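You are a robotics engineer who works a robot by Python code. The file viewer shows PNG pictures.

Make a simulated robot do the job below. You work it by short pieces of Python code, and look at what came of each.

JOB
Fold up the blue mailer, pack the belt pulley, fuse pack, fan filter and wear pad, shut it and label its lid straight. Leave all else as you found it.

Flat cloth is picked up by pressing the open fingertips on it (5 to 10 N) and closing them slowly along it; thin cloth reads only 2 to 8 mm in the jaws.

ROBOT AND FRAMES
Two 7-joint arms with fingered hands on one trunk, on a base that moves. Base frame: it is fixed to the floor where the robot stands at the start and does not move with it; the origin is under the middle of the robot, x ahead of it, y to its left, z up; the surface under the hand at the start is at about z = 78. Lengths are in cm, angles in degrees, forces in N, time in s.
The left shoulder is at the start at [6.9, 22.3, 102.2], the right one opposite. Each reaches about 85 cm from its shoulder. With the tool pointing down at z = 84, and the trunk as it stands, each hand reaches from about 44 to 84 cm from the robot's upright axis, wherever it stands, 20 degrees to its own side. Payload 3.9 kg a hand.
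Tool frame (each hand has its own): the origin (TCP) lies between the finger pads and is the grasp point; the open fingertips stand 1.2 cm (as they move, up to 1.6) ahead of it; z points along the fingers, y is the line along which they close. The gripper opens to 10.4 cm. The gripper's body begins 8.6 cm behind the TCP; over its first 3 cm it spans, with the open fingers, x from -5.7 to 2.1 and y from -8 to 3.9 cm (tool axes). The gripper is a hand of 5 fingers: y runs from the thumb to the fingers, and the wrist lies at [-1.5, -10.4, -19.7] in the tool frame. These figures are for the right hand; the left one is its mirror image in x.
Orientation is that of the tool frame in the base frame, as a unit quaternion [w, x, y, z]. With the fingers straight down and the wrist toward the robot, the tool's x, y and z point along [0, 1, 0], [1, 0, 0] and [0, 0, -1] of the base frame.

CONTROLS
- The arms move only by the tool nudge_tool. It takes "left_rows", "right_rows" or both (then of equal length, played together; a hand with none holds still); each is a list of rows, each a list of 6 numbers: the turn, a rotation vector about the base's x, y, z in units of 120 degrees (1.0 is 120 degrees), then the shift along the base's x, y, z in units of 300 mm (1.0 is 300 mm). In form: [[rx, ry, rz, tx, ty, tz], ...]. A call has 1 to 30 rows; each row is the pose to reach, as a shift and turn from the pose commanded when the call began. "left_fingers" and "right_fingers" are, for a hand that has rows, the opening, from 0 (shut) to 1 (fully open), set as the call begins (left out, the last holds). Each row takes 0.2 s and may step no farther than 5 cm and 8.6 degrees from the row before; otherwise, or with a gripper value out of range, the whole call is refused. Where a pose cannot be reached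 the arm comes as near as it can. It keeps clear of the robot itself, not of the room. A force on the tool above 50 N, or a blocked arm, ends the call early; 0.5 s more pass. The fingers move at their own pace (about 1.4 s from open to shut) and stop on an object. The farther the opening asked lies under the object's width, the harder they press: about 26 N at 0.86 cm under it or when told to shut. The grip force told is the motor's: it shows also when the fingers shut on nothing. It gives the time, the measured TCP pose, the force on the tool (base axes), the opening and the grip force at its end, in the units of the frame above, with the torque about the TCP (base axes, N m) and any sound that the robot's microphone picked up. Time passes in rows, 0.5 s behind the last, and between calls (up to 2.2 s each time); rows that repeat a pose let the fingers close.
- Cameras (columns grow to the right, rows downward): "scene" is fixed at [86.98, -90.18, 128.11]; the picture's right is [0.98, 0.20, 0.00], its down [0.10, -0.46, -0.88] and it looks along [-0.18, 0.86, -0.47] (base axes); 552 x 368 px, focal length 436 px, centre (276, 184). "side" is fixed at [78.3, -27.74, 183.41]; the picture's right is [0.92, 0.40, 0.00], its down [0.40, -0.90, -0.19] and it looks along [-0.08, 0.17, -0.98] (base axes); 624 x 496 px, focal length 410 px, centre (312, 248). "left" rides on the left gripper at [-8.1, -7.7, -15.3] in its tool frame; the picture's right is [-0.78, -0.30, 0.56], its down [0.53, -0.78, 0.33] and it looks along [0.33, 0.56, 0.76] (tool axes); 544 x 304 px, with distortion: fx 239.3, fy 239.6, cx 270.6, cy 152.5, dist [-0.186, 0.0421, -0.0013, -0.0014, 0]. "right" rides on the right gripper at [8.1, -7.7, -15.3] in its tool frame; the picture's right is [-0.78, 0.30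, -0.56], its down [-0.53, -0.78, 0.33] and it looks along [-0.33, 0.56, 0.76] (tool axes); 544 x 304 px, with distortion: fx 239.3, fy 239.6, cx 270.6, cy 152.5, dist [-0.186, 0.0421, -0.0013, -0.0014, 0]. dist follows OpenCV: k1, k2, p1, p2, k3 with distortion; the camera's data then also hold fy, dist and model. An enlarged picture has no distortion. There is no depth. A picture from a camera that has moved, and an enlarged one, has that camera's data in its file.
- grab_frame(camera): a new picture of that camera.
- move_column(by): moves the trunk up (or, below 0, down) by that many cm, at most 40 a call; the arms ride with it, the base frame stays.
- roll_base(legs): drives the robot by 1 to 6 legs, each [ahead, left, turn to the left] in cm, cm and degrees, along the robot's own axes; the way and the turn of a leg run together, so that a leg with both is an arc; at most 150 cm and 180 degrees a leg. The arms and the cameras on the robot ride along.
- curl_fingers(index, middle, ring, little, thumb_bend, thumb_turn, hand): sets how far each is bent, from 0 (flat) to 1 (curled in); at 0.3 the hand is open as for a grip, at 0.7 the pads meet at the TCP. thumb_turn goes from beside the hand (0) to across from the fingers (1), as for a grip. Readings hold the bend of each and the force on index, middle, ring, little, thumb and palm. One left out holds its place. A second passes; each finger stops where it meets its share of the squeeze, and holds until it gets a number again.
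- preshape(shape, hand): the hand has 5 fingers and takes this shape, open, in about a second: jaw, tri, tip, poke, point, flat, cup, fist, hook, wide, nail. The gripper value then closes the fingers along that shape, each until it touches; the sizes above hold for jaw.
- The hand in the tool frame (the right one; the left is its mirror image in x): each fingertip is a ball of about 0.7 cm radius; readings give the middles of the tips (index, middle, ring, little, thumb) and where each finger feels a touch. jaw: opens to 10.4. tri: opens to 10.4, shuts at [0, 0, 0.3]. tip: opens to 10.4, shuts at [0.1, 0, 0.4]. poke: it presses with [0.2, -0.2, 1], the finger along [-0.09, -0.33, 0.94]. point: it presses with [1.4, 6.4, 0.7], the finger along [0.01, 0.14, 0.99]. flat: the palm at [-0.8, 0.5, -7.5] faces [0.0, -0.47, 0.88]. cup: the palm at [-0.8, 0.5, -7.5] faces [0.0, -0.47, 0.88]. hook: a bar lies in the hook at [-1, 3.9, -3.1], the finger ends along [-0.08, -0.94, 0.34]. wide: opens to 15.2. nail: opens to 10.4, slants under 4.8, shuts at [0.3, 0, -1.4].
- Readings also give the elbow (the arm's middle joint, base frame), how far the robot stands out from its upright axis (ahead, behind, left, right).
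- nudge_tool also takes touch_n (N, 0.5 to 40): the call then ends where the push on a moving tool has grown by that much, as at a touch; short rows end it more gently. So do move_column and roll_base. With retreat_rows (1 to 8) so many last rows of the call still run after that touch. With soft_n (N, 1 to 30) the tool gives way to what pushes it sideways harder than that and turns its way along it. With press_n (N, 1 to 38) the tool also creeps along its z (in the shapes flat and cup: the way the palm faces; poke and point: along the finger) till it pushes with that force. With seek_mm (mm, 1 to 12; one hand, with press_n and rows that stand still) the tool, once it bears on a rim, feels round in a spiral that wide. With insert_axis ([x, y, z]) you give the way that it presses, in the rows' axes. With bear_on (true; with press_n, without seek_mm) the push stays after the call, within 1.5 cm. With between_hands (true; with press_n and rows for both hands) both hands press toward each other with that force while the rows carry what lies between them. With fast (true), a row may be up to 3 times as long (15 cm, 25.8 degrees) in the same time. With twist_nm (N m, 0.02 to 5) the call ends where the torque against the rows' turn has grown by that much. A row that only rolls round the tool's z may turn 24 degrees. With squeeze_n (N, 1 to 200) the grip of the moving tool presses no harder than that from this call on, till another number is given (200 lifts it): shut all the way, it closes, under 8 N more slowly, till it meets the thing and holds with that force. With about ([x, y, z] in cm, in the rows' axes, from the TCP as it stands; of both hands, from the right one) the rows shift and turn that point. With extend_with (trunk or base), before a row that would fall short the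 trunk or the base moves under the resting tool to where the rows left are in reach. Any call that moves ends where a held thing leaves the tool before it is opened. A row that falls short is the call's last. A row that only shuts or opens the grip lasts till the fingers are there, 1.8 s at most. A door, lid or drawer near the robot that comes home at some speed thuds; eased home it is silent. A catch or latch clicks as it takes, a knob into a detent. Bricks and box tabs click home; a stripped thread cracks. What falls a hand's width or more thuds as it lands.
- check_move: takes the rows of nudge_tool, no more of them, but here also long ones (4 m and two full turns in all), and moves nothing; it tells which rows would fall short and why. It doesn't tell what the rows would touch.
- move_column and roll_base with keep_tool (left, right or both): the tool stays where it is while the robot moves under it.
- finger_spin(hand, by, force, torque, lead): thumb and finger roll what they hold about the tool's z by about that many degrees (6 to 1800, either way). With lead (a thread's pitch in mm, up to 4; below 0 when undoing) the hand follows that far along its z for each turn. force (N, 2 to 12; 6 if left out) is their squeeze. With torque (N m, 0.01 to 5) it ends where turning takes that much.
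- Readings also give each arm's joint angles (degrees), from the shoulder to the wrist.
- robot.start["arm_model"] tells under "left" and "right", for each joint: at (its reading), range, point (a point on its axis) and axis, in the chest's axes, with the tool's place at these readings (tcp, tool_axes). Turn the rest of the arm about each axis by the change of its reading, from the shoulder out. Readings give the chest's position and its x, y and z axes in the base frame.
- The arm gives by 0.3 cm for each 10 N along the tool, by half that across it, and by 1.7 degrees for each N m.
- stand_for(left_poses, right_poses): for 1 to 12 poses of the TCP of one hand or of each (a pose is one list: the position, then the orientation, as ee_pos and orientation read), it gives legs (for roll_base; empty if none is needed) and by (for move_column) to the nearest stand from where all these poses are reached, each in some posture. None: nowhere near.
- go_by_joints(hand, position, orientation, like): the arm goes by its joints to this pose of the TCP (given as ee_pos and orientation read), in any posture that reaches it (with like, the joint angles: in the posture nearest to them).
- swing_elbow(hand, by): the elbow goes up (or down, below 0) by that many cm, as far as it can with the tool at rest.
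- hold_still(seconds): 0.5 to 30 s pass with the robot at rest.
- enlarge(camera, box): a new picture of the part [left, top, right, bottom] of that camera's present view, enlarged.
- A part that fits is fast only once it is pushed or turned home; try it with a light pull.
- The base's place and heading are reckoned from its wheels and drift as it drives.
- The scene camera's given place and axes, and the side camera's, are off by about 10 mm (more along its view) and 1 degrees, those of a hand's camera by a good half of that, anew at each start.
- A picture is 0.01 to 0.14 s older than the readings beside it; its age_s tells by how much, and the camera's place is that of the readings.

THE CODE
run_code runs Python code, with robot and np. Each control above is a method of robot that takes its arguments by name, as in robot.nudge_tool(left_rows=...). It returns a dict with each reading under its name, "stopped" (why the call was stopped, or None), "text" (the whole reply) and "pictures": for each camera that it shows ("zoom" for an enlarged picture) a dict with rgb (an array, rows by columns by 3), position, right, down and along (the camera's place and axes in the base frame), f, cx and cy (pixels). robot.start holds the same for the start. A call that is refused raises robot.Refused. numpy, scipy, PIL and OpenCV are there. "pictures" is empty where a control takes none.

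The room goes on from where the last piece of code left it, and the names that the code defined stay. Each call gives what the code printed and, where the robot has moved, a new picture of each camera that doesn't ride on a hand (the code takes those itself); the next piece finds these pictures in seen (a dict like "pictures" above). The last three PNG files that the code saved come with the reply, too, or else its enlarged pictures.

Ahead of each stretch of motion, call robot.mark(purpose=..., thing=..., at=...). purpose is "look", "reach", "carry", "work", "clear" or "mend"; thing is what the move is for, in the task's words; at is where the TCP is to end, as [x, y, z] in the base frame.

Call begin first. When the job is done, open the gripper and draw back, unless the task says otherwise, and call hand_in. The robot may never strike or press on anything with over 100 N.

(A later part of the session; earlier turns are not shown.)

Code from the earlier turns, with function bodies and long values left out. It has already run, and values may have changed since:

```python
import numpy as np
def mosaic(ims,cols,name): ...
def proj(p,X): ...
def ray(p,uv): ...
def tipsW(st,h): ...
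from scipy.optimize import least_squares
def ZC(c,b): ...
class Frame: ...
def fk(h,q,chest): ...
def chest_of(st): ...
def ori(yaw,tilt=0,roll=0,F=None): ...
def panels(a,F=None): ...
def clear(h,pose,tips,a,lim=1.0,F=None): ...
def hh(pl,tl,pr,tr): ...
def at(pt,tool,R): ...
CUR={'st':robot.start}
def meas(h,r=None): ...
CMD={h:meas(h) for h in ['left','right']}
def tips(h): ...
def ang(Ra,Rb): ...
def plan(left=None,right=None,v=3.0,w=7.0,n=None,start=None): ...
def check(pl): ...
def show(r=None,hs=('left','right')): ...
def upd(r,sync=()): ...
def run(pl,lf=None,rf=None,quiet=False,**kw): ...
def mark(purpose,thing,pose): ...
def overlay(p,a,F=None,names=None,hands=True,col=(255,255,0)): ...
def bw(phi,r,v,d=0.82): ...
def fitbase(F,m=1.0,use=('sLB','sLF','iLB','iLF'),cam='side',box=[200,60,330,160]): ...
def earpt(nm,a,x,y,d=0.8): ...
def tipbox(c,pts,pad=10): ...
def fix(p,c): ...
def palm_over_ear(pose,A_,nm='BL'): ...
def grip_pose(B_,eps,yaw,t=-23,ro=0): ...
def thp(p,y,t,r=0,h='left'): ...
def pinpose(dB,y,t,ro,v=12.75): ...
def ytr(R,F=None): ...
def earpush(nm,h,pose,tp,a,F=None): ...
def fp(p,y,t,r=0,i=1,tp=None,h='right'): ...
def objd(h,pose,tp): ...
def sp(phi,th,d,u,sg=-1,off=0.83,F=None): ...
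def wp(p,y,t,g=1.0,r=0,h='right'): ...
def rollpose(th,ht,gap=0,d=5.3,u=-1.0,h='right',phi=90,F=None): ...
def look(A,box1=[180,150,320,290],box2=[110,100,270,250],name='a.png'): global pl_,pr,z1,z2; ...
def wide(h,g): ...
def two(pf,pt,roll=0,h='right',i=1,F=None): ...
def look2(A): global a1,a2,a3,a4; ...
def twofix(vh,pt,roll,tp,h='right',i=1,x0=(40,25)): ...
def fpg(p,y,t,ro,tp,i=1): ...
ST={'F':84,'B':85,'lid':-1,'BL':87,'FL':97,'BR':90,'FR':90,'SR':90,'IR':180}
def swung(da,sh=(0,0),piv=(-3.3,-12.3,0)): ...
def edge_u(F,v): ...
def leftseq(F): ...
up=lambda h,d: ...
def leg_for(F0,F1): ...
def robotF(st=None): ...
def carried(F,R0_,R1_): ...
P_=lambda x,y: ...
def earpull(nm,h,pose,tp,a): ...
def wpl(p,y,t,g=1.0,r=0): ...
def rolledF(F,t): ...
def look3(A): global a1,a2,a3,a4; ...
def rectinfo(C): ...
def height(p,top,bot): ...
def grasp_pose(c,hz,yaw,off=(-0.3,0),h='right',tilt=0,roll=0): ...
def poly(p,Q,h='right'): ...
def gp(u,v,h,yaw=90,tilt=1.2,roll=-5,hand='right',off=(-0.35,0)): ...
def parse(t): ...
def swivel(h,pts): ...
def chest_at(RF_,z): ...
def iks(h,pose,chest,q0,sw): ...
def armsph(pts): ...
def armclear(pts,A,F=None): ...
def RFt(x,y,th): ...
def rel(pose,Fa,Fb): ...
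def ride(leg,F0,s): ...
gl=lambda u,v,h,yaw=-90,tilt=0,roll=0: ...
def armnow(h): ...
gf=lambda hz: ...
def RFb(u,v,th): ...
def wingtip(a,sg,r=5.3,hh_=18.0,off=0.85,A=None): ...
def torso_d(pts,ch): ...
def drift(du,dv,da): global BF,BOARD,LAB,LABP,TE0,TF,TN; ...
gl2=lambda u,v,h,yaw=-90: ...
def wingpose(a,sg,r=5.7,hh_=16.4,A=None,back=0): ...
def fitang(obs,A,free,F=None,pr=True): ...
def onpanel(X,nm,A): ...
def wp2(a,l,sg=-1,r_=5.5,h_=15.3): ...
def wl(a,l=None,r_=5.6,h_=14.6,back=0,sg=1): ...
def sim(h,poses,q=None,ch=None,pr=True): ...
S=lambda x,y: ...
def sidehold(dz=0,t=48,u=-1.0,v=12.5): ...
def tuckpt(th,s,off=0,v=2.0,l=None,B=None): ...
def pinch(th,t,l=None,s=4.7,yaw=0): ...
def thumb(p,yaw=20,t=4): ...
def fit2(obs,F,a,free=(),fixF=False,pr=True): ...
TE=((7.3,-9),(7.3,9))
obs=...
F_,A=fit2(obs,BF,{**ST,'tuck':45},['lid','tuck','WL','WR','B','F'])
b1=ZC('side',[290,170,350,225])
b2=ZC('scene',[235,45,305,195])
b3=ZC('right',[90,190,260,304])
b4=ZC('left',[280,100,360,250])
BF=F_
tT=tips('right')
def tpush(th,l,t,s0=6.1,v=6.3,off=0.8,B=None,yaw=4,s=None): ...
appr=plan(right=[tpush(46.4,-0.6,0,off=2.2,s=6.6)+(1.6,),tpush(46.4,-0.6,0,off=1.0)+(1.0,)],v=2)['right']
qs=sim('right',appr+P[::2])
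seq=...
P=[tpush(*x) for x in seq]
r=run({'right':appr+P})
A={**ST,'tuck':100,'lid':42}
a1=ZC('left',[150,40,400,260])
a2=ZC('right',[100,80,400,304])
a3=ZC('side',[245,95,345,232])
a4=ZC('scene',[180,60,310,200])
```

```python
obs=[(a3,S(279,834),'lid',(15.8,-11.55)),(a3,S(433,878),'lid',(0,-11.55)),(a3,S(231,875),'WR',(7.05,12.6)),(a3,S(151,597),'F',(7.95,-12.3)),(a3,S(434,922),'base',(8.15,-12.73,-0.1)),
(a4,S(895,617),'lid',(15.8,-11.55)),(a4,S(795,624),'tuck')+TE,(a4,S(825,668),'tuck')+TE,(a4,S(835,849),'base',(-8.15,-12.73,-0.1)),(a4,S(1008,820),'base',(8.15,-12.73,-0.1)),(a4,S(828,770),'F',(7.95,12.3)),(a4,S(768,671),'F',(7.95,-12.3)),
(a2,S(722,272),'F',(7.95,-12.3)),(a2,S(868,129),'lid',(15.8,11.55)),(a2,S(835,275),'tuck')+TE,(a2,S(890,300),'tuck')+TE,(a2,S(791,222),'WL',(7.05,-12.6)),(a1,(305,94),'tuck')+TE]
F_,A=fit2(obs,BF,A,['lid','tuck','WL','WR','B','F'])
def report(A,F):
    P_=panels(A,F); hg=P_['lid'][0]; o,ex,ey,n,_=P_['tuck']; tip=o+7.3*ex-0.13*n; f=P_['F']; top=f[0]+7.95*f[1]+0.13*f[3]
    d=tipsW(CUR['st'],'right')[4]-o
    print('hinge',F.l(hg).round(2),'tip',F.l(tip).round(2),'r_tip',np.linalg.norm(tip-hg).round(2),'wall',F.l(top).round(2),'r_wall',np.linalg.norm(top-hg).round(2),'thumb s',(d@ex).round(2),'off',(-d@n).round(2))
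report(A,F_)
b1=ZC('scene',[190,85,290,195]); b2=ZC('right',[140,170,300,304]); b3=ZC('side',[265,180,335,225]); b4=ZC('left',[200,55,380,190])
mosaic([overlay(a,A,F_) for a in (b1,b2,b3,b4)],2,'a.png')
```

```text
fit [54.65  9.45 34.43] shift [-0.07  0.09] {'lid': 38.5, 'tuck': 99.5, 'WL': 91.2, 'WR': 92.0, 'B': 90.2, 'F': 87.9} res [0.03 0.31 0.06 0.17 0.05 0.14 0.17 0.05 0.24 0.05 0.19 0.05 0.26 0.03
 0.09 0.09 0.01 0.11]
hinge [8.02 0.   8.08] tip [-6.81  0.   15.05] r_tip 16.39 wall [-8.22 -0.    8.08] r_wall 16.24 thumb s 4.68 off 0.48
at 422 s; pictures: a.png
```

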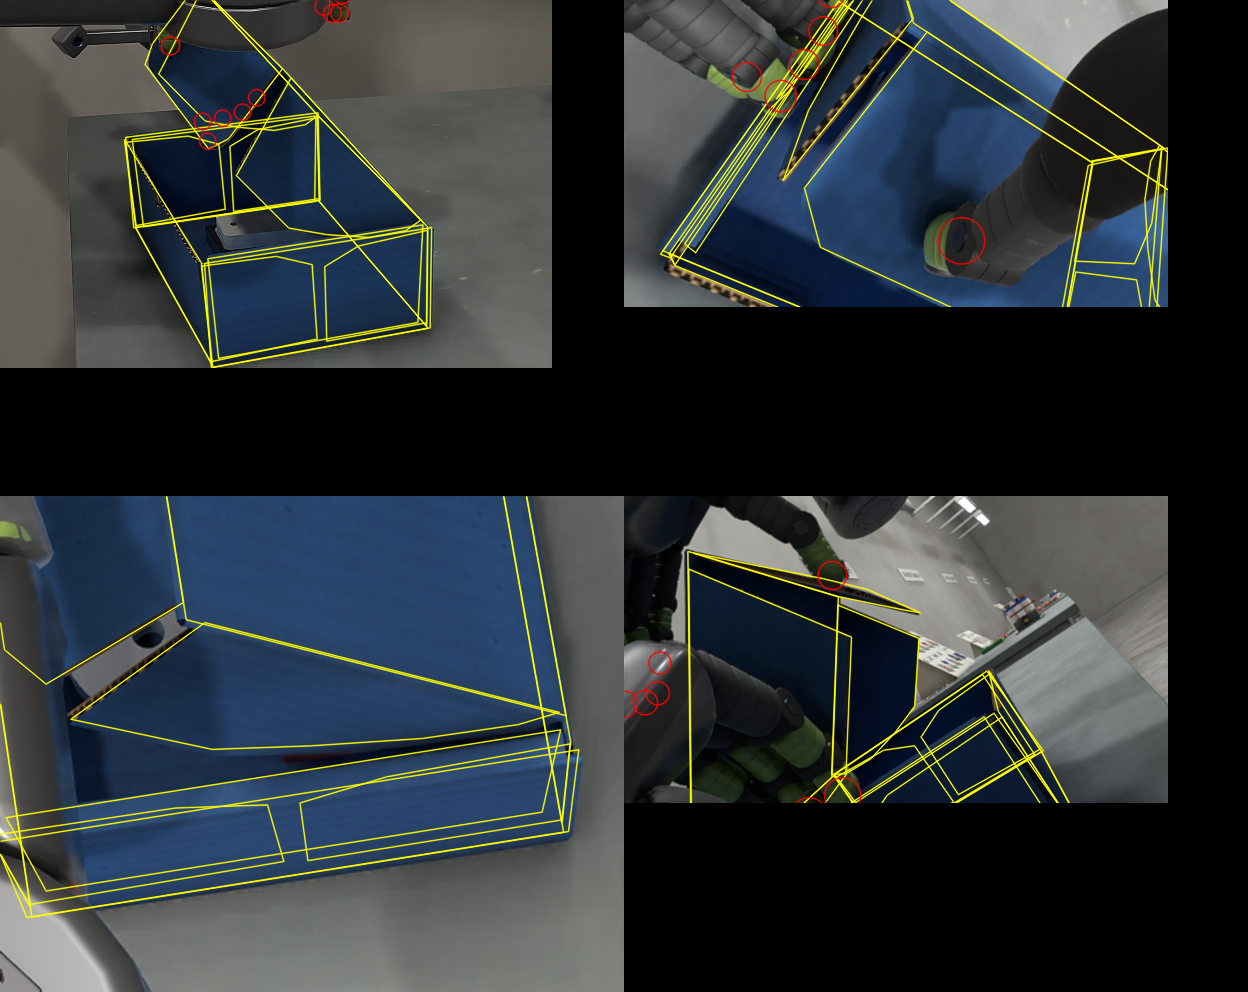

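```python
BF=F_; ST.update(A)
def tp2(th,l,t,s,B=None): return at(tuckpt(th,s,0.48,6.4,l,B),tT[4],ori(3.5,t,0))
cur=tp2(99.5,38.5,7,4.68); m=meas('right'); print(BF.l(cur[0]).round(2),BF.l(m[0]).round(2),ang(cur[1],CMD['right'][1]))
dofs=CMD['right'][0]-cur[0]; print(BF.R.T@dofs)
seq=[(100.5,41,7.5,4.65),(102,45,8.3,4.6),(103,49.5,9,4.55),(103.7,54,10,4.5),(104,57.5,10.5,4.47),(104,59.5,11,4.45)]
P=[(p[0]+dofs,p[1]) for p in [tp2(*x) for x in seq]]
for p,(th,l,t,s) in zip(P,seq): print(BF.l(p[0]+p[1]@tT[4]).round(2),BF.l(tuckpt(th,7.3,0.13,0,l)).round(2))
r=run({'right':P}); show(r,('left',))
A={**ST,'tuck':104,'lid':59.5}
a1=ZC('left',[230,60,390,200]); a2=ZC('right',[100,130,400,304]); a3=ZC('side',[245,95,345,232]); a4=ZC('scene',[185,90,295,198])
mosaic([overlay(a,A) for a in (a1,a2,a3,a4)],2,'a.png'); mosaic([a['rgb'] for a in (a1,a2,a3,a4)],2,'b.png')
```

```text
[ 1.09  6.89 17.89] [ 1.06  6.88 17.85] 0.1548058593523775
[ 0.34464516 -0.14801757  0.03728718]
[-5.3   6.25 16.65] [-7.01  0.   14.32]
[-5.74  6.25 15.64] [-7.25  0.   13.15]
[-6.2   6.25 14.51] [-7.49  0.   11.87]
[-6.59  6.25 13.37] [-7.66  0.   10.61]
[-6.85  6.25 12.47] [-7.75 -0.    9.63]
[-6.99  6.25 11.95] [-7.79  0.    9.08]
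  >> left_still pressing with: 17 | left_touch: [[-0.69, 1.07, 0.66], [1.08, 1.11, 0.79], -, -, -] | right_touch: [-, -, -, -, [-0.08, -5.85, 0.14]] | right joints allow a turn about the tool's z of: [70.0, -260.0]
t 423.6 stopped: None {}
  right tcp(box) [-1.16  6.94 13.  ] err [-0.54  0.2  -0.05] 1.0 F(box) [-4.5 -0.4  2.7] ff [0.0, 0.1, 0.0, 0.0, 4.3, 0.0] open 11.32 q [88, 15, -90, 124, 36, -100, 97]
t 423.6 stopped: None {}
  left tcp(box) [-1.24 13.62  7.7 ] err [0.07 0.05 0.27] 0.2 F(box) [ 3.2 -0.1 16.4] ff [7.9, 8.7, 0.0, 0.0, 0.1, 0.0] open 1.4 q [77, 57, -107, 94, 14, 55, 48]
at 424 s; pictures: scene, side, a.png, b.png
```

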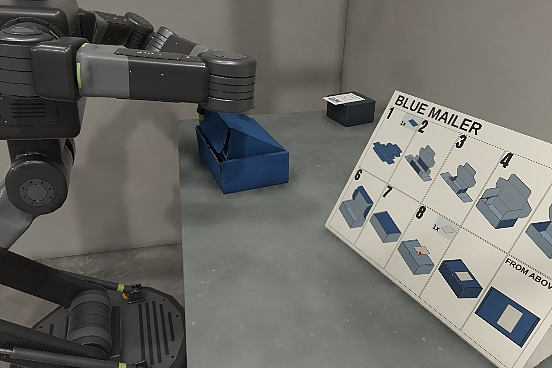

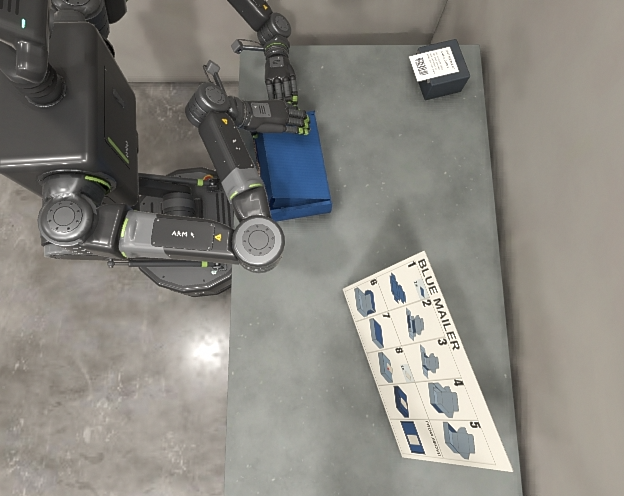

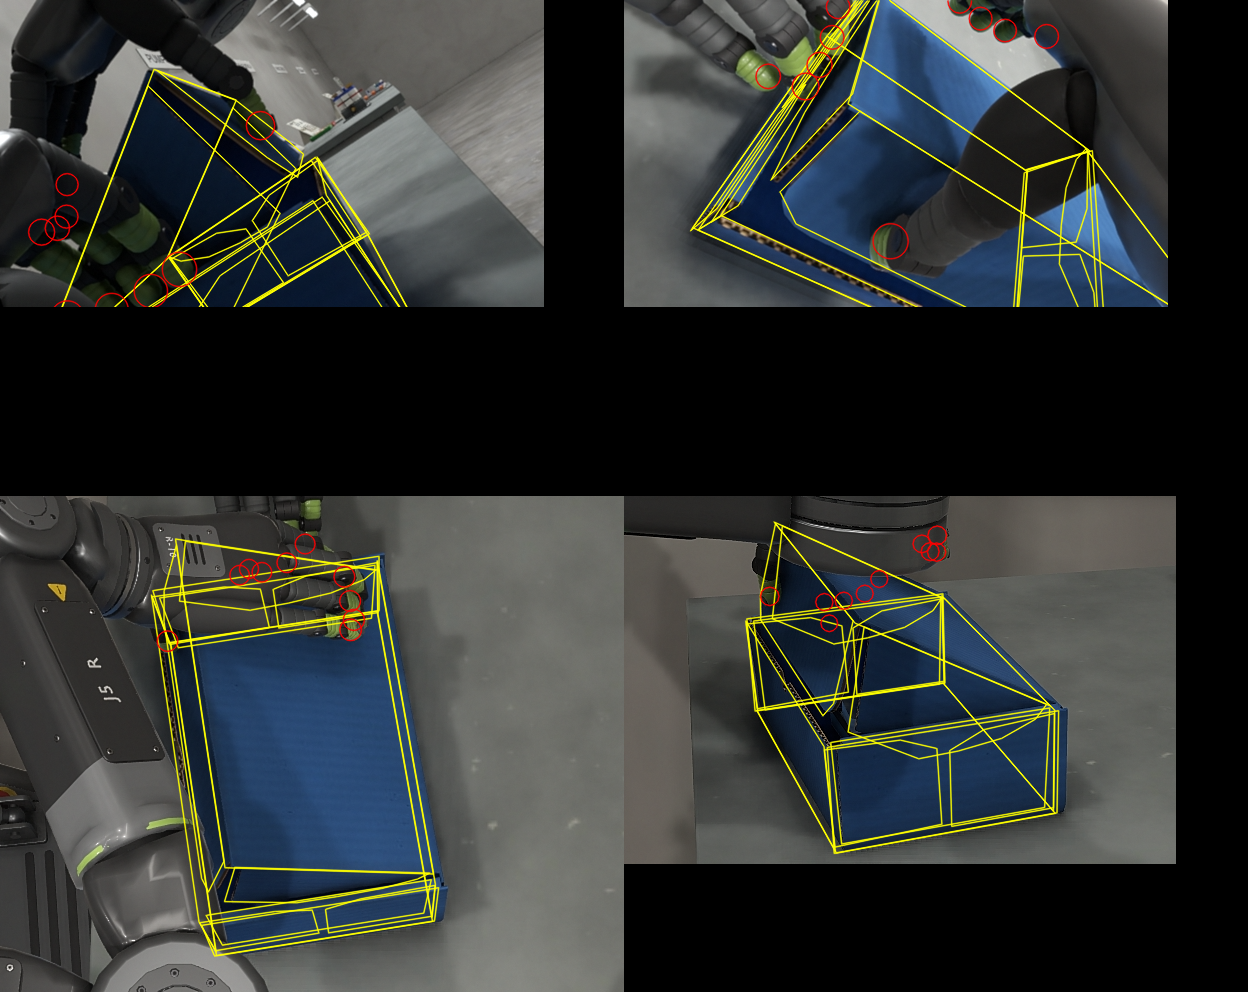

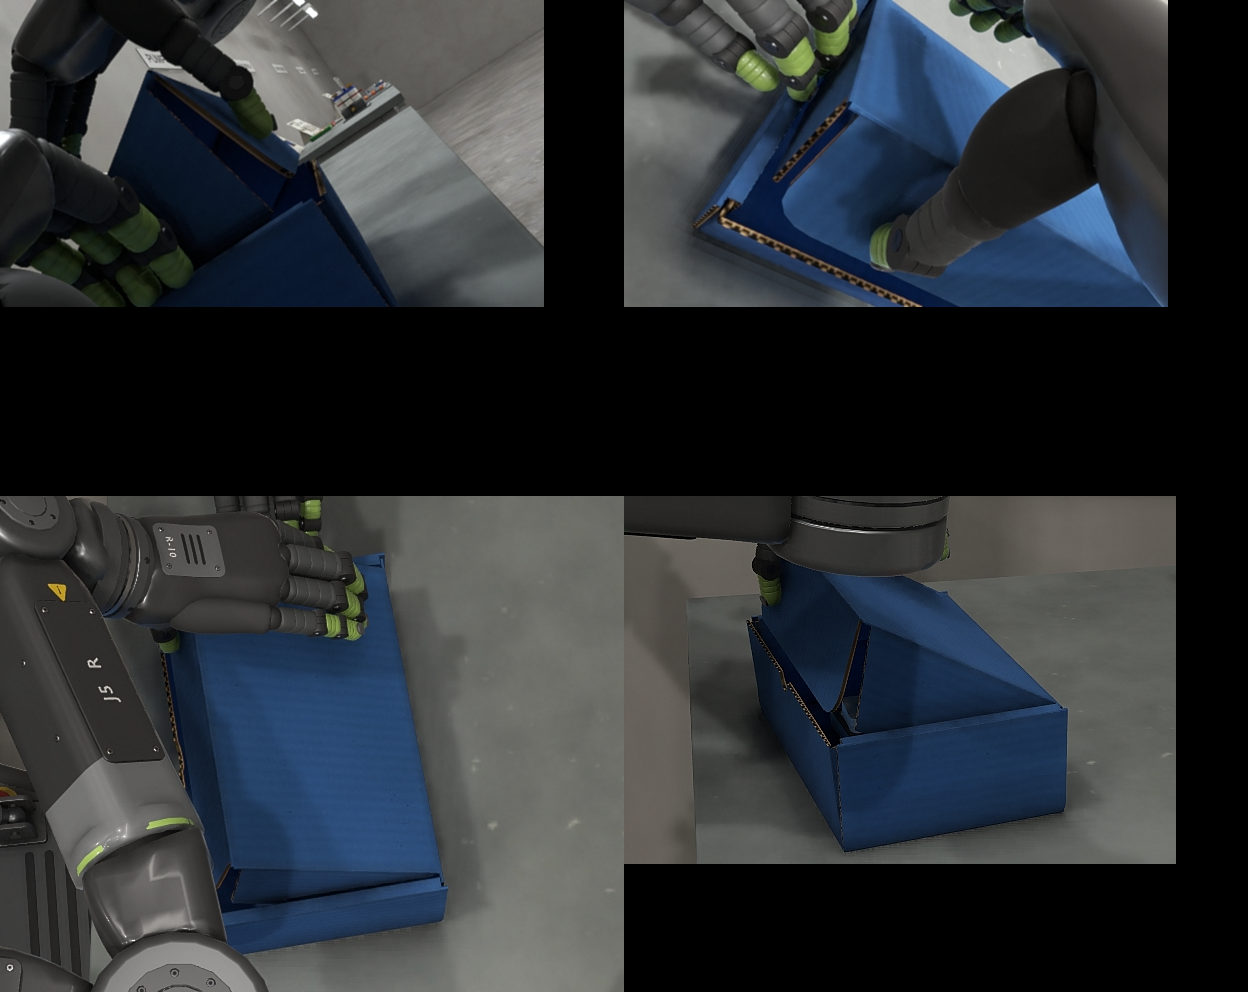

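```python
FT=((7.95,-11),(7.95,-4)); FT2=((7.95,11),(7.95,4))
obs=[(a3,S(234,868),'lid',(15.8,-11.55)),(a3,S(441,874),'lid',(0,-11.55)),(a3,S(444,920),'base',(8.15,-12.73,-0.1)),(a3,S(384,556),'SL',(8.0,-8.2)),(a3,S(167,670),'F')+FT,(a3,S(181,770),'F')+FT2,
(a4,S(864,623),'lid',(15.8,-11.55)),(a4,S(768,628),'tuck')+TE,(a4,S(815,696),'tuck')+TE,(a4,S(845,851),'base',(-8.15,-12.73,-0.1)),(a4,S(1065,811),'base',(8.15,-12.73,-0.1)),(a4,S(833,745),'F',(7.95,12.3)),(a4,S(749,621),'F',(7.95,-12.3)),
(a2,S(722,218),'F',(7.95,-12.3)),(a2,S(900,298),'F')+FT,(a2,S(849,103),'lid',(15.8,11.55)),(a2,S(820,240),'tuck')+TE,(a2,S(940,304),'tuck')+TE,(a2,S(776,180),'WL',(7.05,-12.6)),(a1,(150,71),'lid',(15.8,11.55))]
print(panels(ST)['SL'][2]@BF.R)
F_,A=fit2(obs,BF,A,['lid','tuck','WL','B','F']); report(A,F_); print([F_.l(x).round(2) for x in tipsW(CUR['st'],'left')[:2]])
mosaic([overlay(a,A,F_) for a in (a1,a2,a3,a4)],2,'a.png')
```

```text
[-1.00000000e+00  1.70824183e-17  0.00000000e+00]
fit [55.12  9.72 35.4 ] shift [ 0.54 -0.05] {'lid': 57.9, 'tuck': 101.2, 'WL': 91.5, 'B': 91.7, 'F': 86.1} res [0.05 0.2  0.04 0.15 0.16 0.01 0.06 0.19 0.14 0.22 0.09 0.09 0.16 0.19
 0.21 0.15 0.03 0.35 0.08 0.06]
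hinge [ 7.82 -0.    8.08] tip [-8.34 -0.    9.22] r_tip 16.19 wall [-8.46  0.    8.07] r_wall 16.28 thumb s 4.55 off 0.57
[array([-2.22, 12.49,  8.79]), array([-0.62, 12.47,  8.7 ])]
at 424 s; pictures: a.png
```

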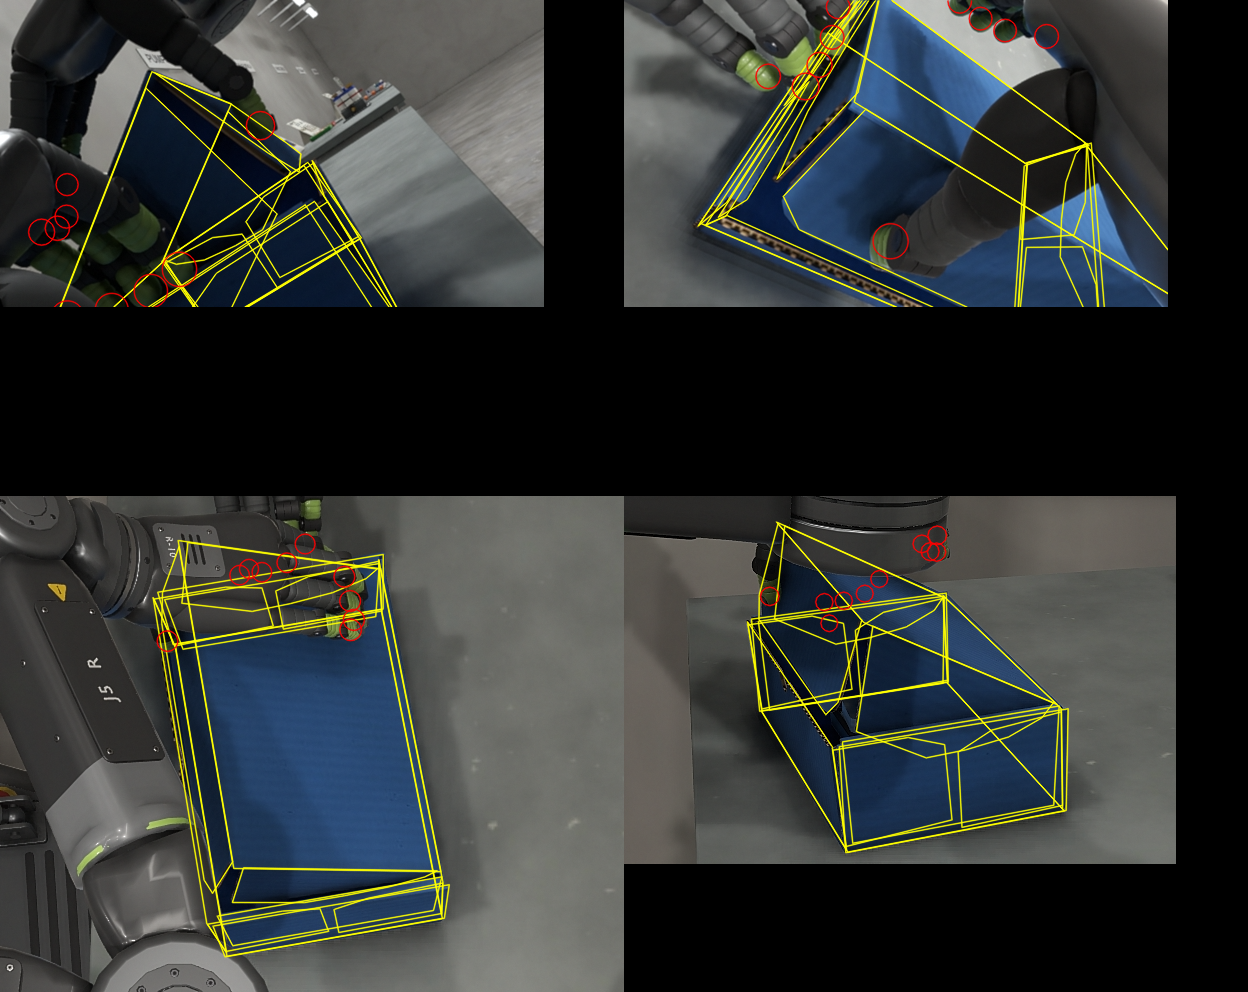

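```python
BF=F_; ST.update(A)
c0=CMD['right']; th0=c0[0]+c0[1]@tT[4]; y0=ytr(c0[1]); print(BF.l(th0),y0)
P=[at(th0+BF.R@[du,0,dh],tT[4],ori(y0[0],y0[1]+dt,y0[2])) for du,dh,dt in [(0.3,-0.25,0.3),(0.45,-0.8,0.8),(0.48,-1.45,1.4),(0.4,-2.05,2),(0.25,-2.45,2.4)]]
print(clear('right',P[-1],tT,{**ST,'lid':68,'tuck':103},1.5),hh(meas('left'),tips('left'),P[-1],tT))
r=run({'right':P}); show(r,('left',))
A={**ST,'tuck':103,'lid':68}
a1=ZC('left',[230,60,390,200]); a2=ZC('right',[100,130,400,304]); a3=ZC('side',[245,95,345,232]); a4=ZC('scene',[185,90,295,198])
mosaic([a['rgb'] for a in (a1,a2,a3,a4)],2,'b.png')
```

```text
[-7.4178701   6.42418769 11.95128084] [ 2.5 11.   0. ]
{'F': ('thumb3', 1.19), 'lid': ('thumb2', -0.27), 'tuck': ('thumb3', -0.8)} (5.2, 'ring2', 'index3')
  >> left_still pressing with: 17 | left_touch: [[-0.65, 1.1, 0.7], [1.32, 1.15, 0.85], -, -, -] | right_touch: [-, -, -, -, [0.06, -6.1, 0.11]] | right joints allow a turn about the tool's z of: [70.0, -80.0]
t 425.2 stopped: None {}
  right tcp(box) [-1.38  6.96 10.81] err [-0.53  0.16 -0.05] 0.5 F(box) [-5.5  0.5  3.3] ff [0.0, 0.0, 0.1, 0.0, 5.2, 0.0] open 11.19 q [86, 15, -94, 124, 30, -100, 99]
t 425.2 stopped: None {}
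  left tcp(box) [-1.58 13.73  7.72] err [0.04 0.08 0.29] 0.3 F(box) [ 2.7  1.9 18.2] ff [7.9, 13.3, 0.0, 0.0, 0.1, 0.1] open 1.27 q [77, 57, -107, 94, 14, 55, 48]
at 425 s; pictures: scene, side, b.png
```

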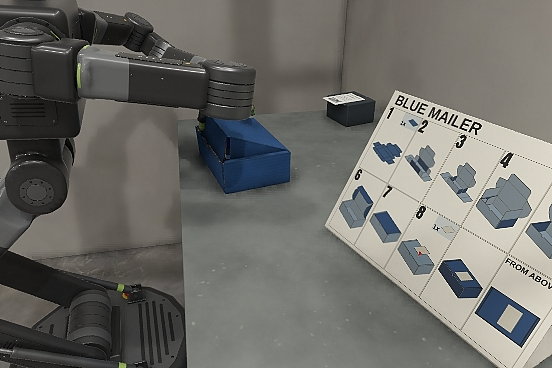

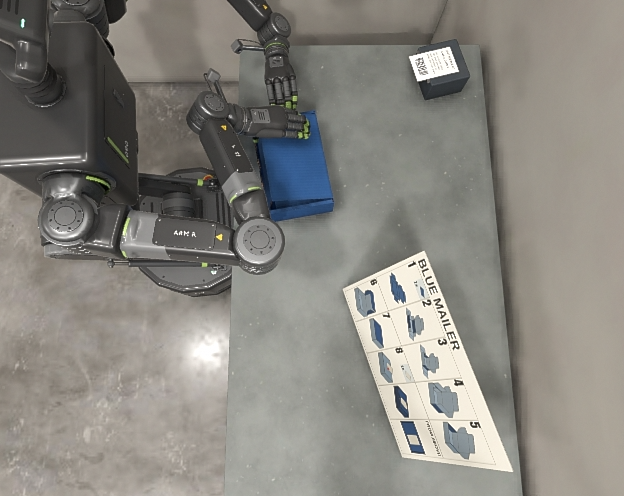

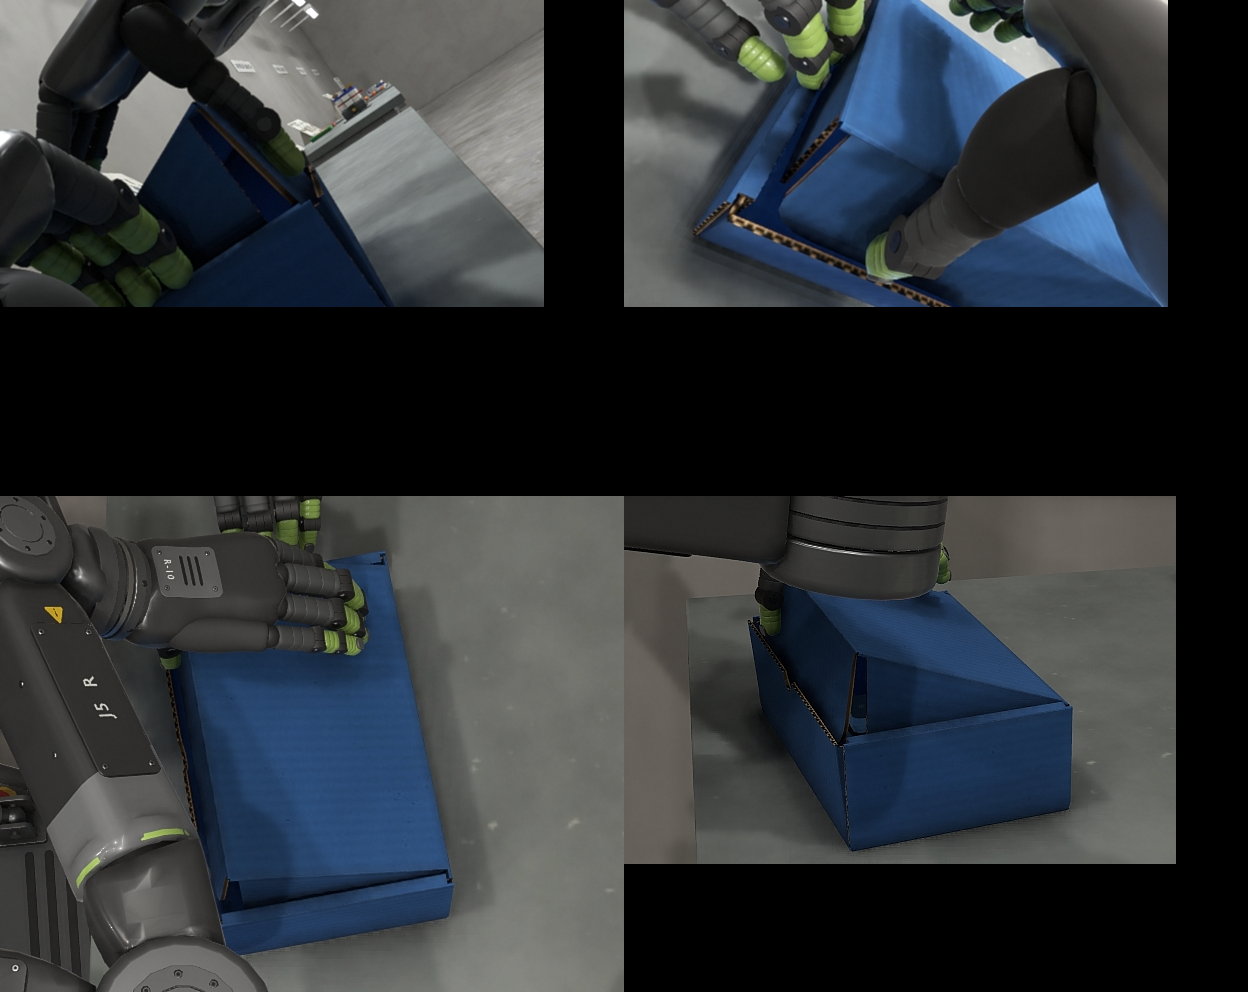

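```python
print(CUR['st']['right_bend'])
r=robot.curl_fingers(index=0.58,middle=0.58,ring=0.58,hand='right'); upd(r); show(r)
print(np.array([BF.l(x) for x in tipsW(r,'right')]).round(2).tolist(),r['right_bend'])
a1=ZC('left',[230,60,390,200]); a2=ZC('right',[100,100,400,304]); a3=ZC('side',[245,95,345,232]); a4=ZC('scene',[185,90,295,198])
mosaic([a['rgb'] for a in (a1,a2,a3,a4)],2,'b.png')
```

```text
[0.28, 0.28, 0.27, 0.25, 0.17, 0.97]
  >> left_mean force: [1.45, 2.79, 17.33] | left_still pressing with: 17 | left_touch: [[-0.56, 1.12, 0.76], [0.99, 1.1, 0.75], -, -, -] | right_mean force: [-3.36, -2.74, 3.98] | right_touch: [[0.63, 2.76, 0.98], [-0.99, 3.04, 1.33], [-3.0, 2.37, 0.77], -, [0.17, -4.43, -4.04]]
t 426.6 stopped: None {}
  left tcp(box) [-1.5  13.7   7.69] err [0.13 0.06 0.26] 0.2 F(box) [ 5.1  0.2 16.1] ff [7.0, 10.9, 0.0, 0.0, 0.1, 0.1] open 1.5 q [77, 57, -107, 94, 14, 55, 48]
  right tcp(box) [-1.23  6.89 11.15] err [-0.38  0.09  0.29] 1.1 F(box) [-2.1 -0.2  8.2] ff [6.1, 3.2, 4.6, 0.0, 14.0, 0.1] open 7.65 q [86, 15, -94, 125, 29, -100, 99]
[[1.83, 7.58, 11.29], [2.06, 5.88, 11.45], [1.21, 4.28, 11.71], [4.35, 2.87, 14.91], [-7.07, 6.68, 9.67]] [0.51, 0.5, 0.58, 0.25, 0.38, 0.98]
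at 427 s; pictures: scene, side, b.png
```

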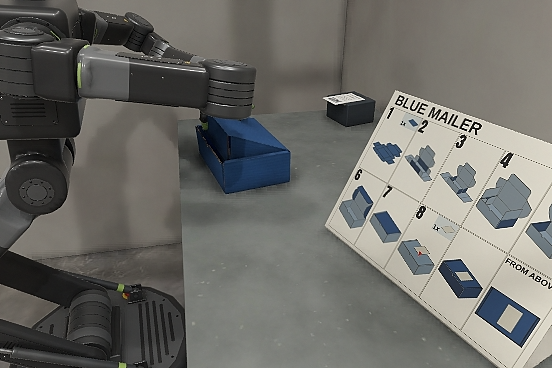

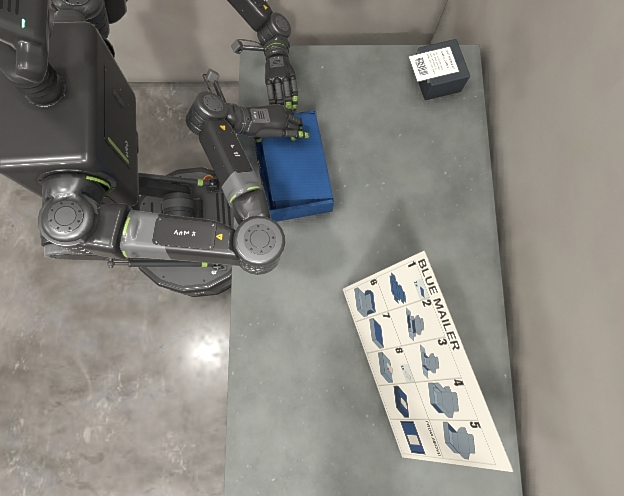

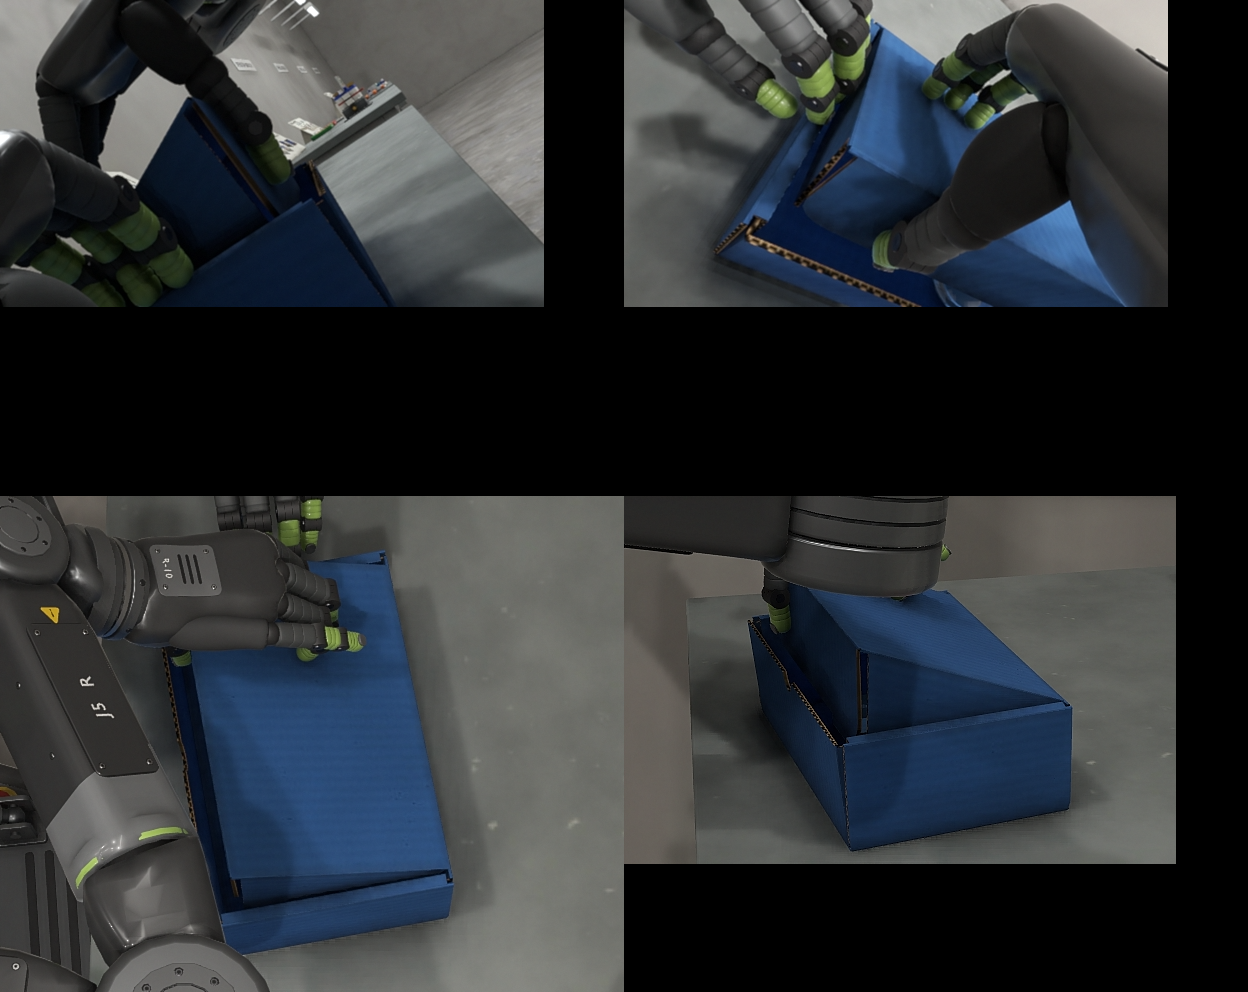

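```python
r=robot.curl_fingers(thumb_bend=0.1,hand='right'); upd(r); show(r)
print(np.array([BF.l(x) for x in tipsW(r,'right')]).round(2).tolist(),r['right_bend'])
a1=ZC('left',[230,60,390,200]); a2=ZC('right',[100,100,400,304]); a3=ZC('side',[245,95,345,232]); a4=ZC('scene',[185,90,295,198])
mosaic([a['rgb'] for a in (a1,a2,a3,a4)],2,'b.png')
```

```text
>> left_mean force: [1.44, 3.06, 16.54] | left_still pressing with: 17 | left_touch: [[-0.64, 1.26, 0.67], [1.12, 1.26, 0.81], -, -, -] | right_mean force: [-1.3, -0.98, 6.24] | right_touch: [[0.6, 2.88, 1.05], [-1.09, 3.07, 1.3], [-3.11, 2.53, 0.89], -, [0.24, -4.65, -3.8]]
t 427.6 stopped: None {}
  left tcp(box) [-1.56 13.74  7.67] err [0.06 0.09 0.24] 0.2 F(box) [ 2.8  2.2 16.8] ff [8.6, 10.2, 0.1, 0.0, 0.0, 0.0] open 1.37 q [77, 57, -107, 94, 14, 55, 48]
  right tcp(box) [-1.23  6.91 11.06] err [-0.38  0.11  0.2 ] 0.6 F(box) [-1.1  0.4  5.5] ff [3.3, 2.0, 0.3, 0.0, 1.4, 0.0] open 9.71 q [86, 15, -94, 124, 29, -100, 99]
[[1.89, 7.63, 11.18], [2.07, 5.9, 11.33], [1.3, 4.22, 11.59], [4.39, 2.88, 14.76], [-9.16, 6.54, 10.02]] [0.5, 0.5, 0.56, 0.25, 0.0, 0.97]
at 428 s; pictures: scene, side, b.png
```

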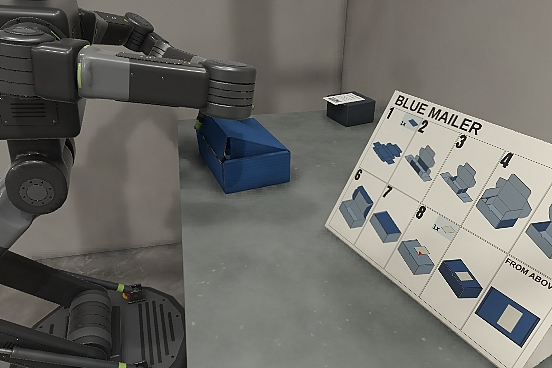

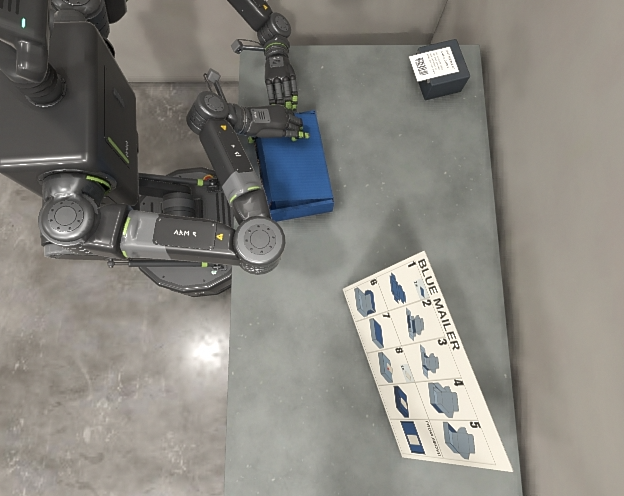

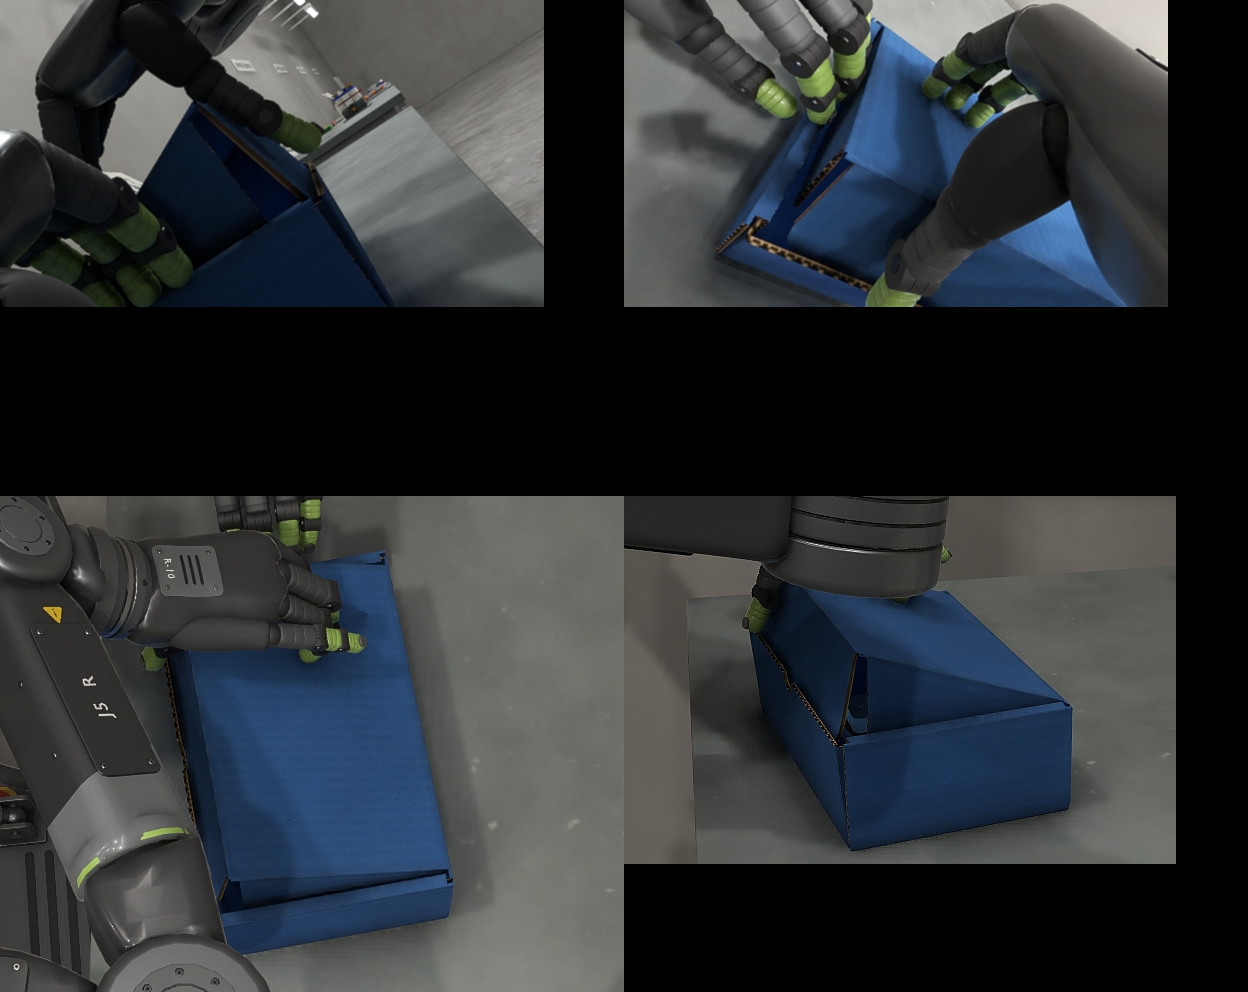

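```python
tT=tips('right'); m=meas('right'); CMD['right']=(CMD['right'][0],CMD['right'][1])
f0=CMD['right'][0]+CMD['right'][1]@tT[1]; y0=ytr(CMD['right'][1]); print(BF.l(f0),y0)
P=[at(f0+BF.R@[du,0,dh],tT[1],ori(y0[0],y0[1]+dt,y0[2])) for du,dh,dt in [(-0.4,-0.2,-0.7),(-0.85,-0.6,-2.5),(-1.25,-1.1,-5),(-1.55,-1.55,-7.3),(-1.7,-1.9,-9),(-1.75,-2.1,-10)]]
for p in P: print(BF.l(p[0]+p[1]@tT[1]).round(2),BF.l(p[0]+p[1]@tT[4]).round(2),hh(meas('left'),tips('left'),p,tT)[0])
r=run({'right':P})
if not r['stopped']:
    r=run({'right':[CMD['right']]*5},press_n=11,insert_axis=[0,0,-1])
show(r,('left',)); print(np.array([BF.l(x) for x in tipsW(r,'right')]).round(2).tolist(),r['right_bend'])
a1=ZC('left',[230,60,390,200]); a2=ZC('right',[100,100,400,304]); a3=ZC('side',[245,95,345,232]); a4=ZC('scene',[185,90,295,198])
mosaic([a['rgb'] for a in (a1,a2,a3,a4)],2,'b.png')
```

```text
[ 2.44652201  5.77294174 11.1146137 ] [ 2.5 13.4  0. ]
[ 2.05  5.77 10.91] [-9.2   6.46  9.83] 3.9
[ 1.6   5.77 10.51] [-9.68  6.46  9.79] 3.8
[ 1.2   5.77 10.01] [-10.1    6.46   9.78] 3.7
[0.9  5.77 9.56] [-10.4    6.46   9.78] 3.6
[0.75 5.77 9.21] [-10.54   6.46   9.76] 3.6
[0.7  5.77 9.01] [-10.58   6.46   9.76] 3.6
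  >> left_still pressing with: 17 | left_touch: [[-0.65, 1.14, 0.65], [1.01, 1.2, 0.94], -, -, -] | right joints allow a turn about the tool's z of: [70.0, -260.0] | stopped in row 4 (right hand): the held thing left the tool; the commanded pose is now the measured one
t 428.7 stopped: stopped in row 4 (right hand): the held thing left the tool; the commanded pose is now the measured one {}
  right tcp(box) [-1.7   6.88 10.58] err [0. 0. 0.] 0.0 F(box) [ 0.4 -0.1 -0.4] ff [0.0, 0.0, 0.0, 0.1, 0.0, 0.1] open 9.64 q [86, 15, -94, 124, 31, -100, 99]
t 428.7 stopped: stopped in row 4 (right hand): the held thing left the tool; the commanded pose is now the measured one {}
  left tcp(box) [-1.51 13.59  7.67] err [ 0.11 -0.05  0.24] 0.1 F(box) [ 1.   1.2 17. ] ff [7.8, 9.4, 0.1, 0.0, 0.0, 0.1] open 1.48 q [77, 57, -107, 94, 14, 55, 48]
[[1.21, 7.58, 10.68], [1.44, 5.79, 10.7], [0.74, 4.2, 11.0], [4.01, 2.8, 14.1], [-9.76, 6.46, 9.79]] [0.51, 0.51, 0.57, 0.25, 0.0, 0.99]
at 429 s; pictures: scene, side, b.png
```

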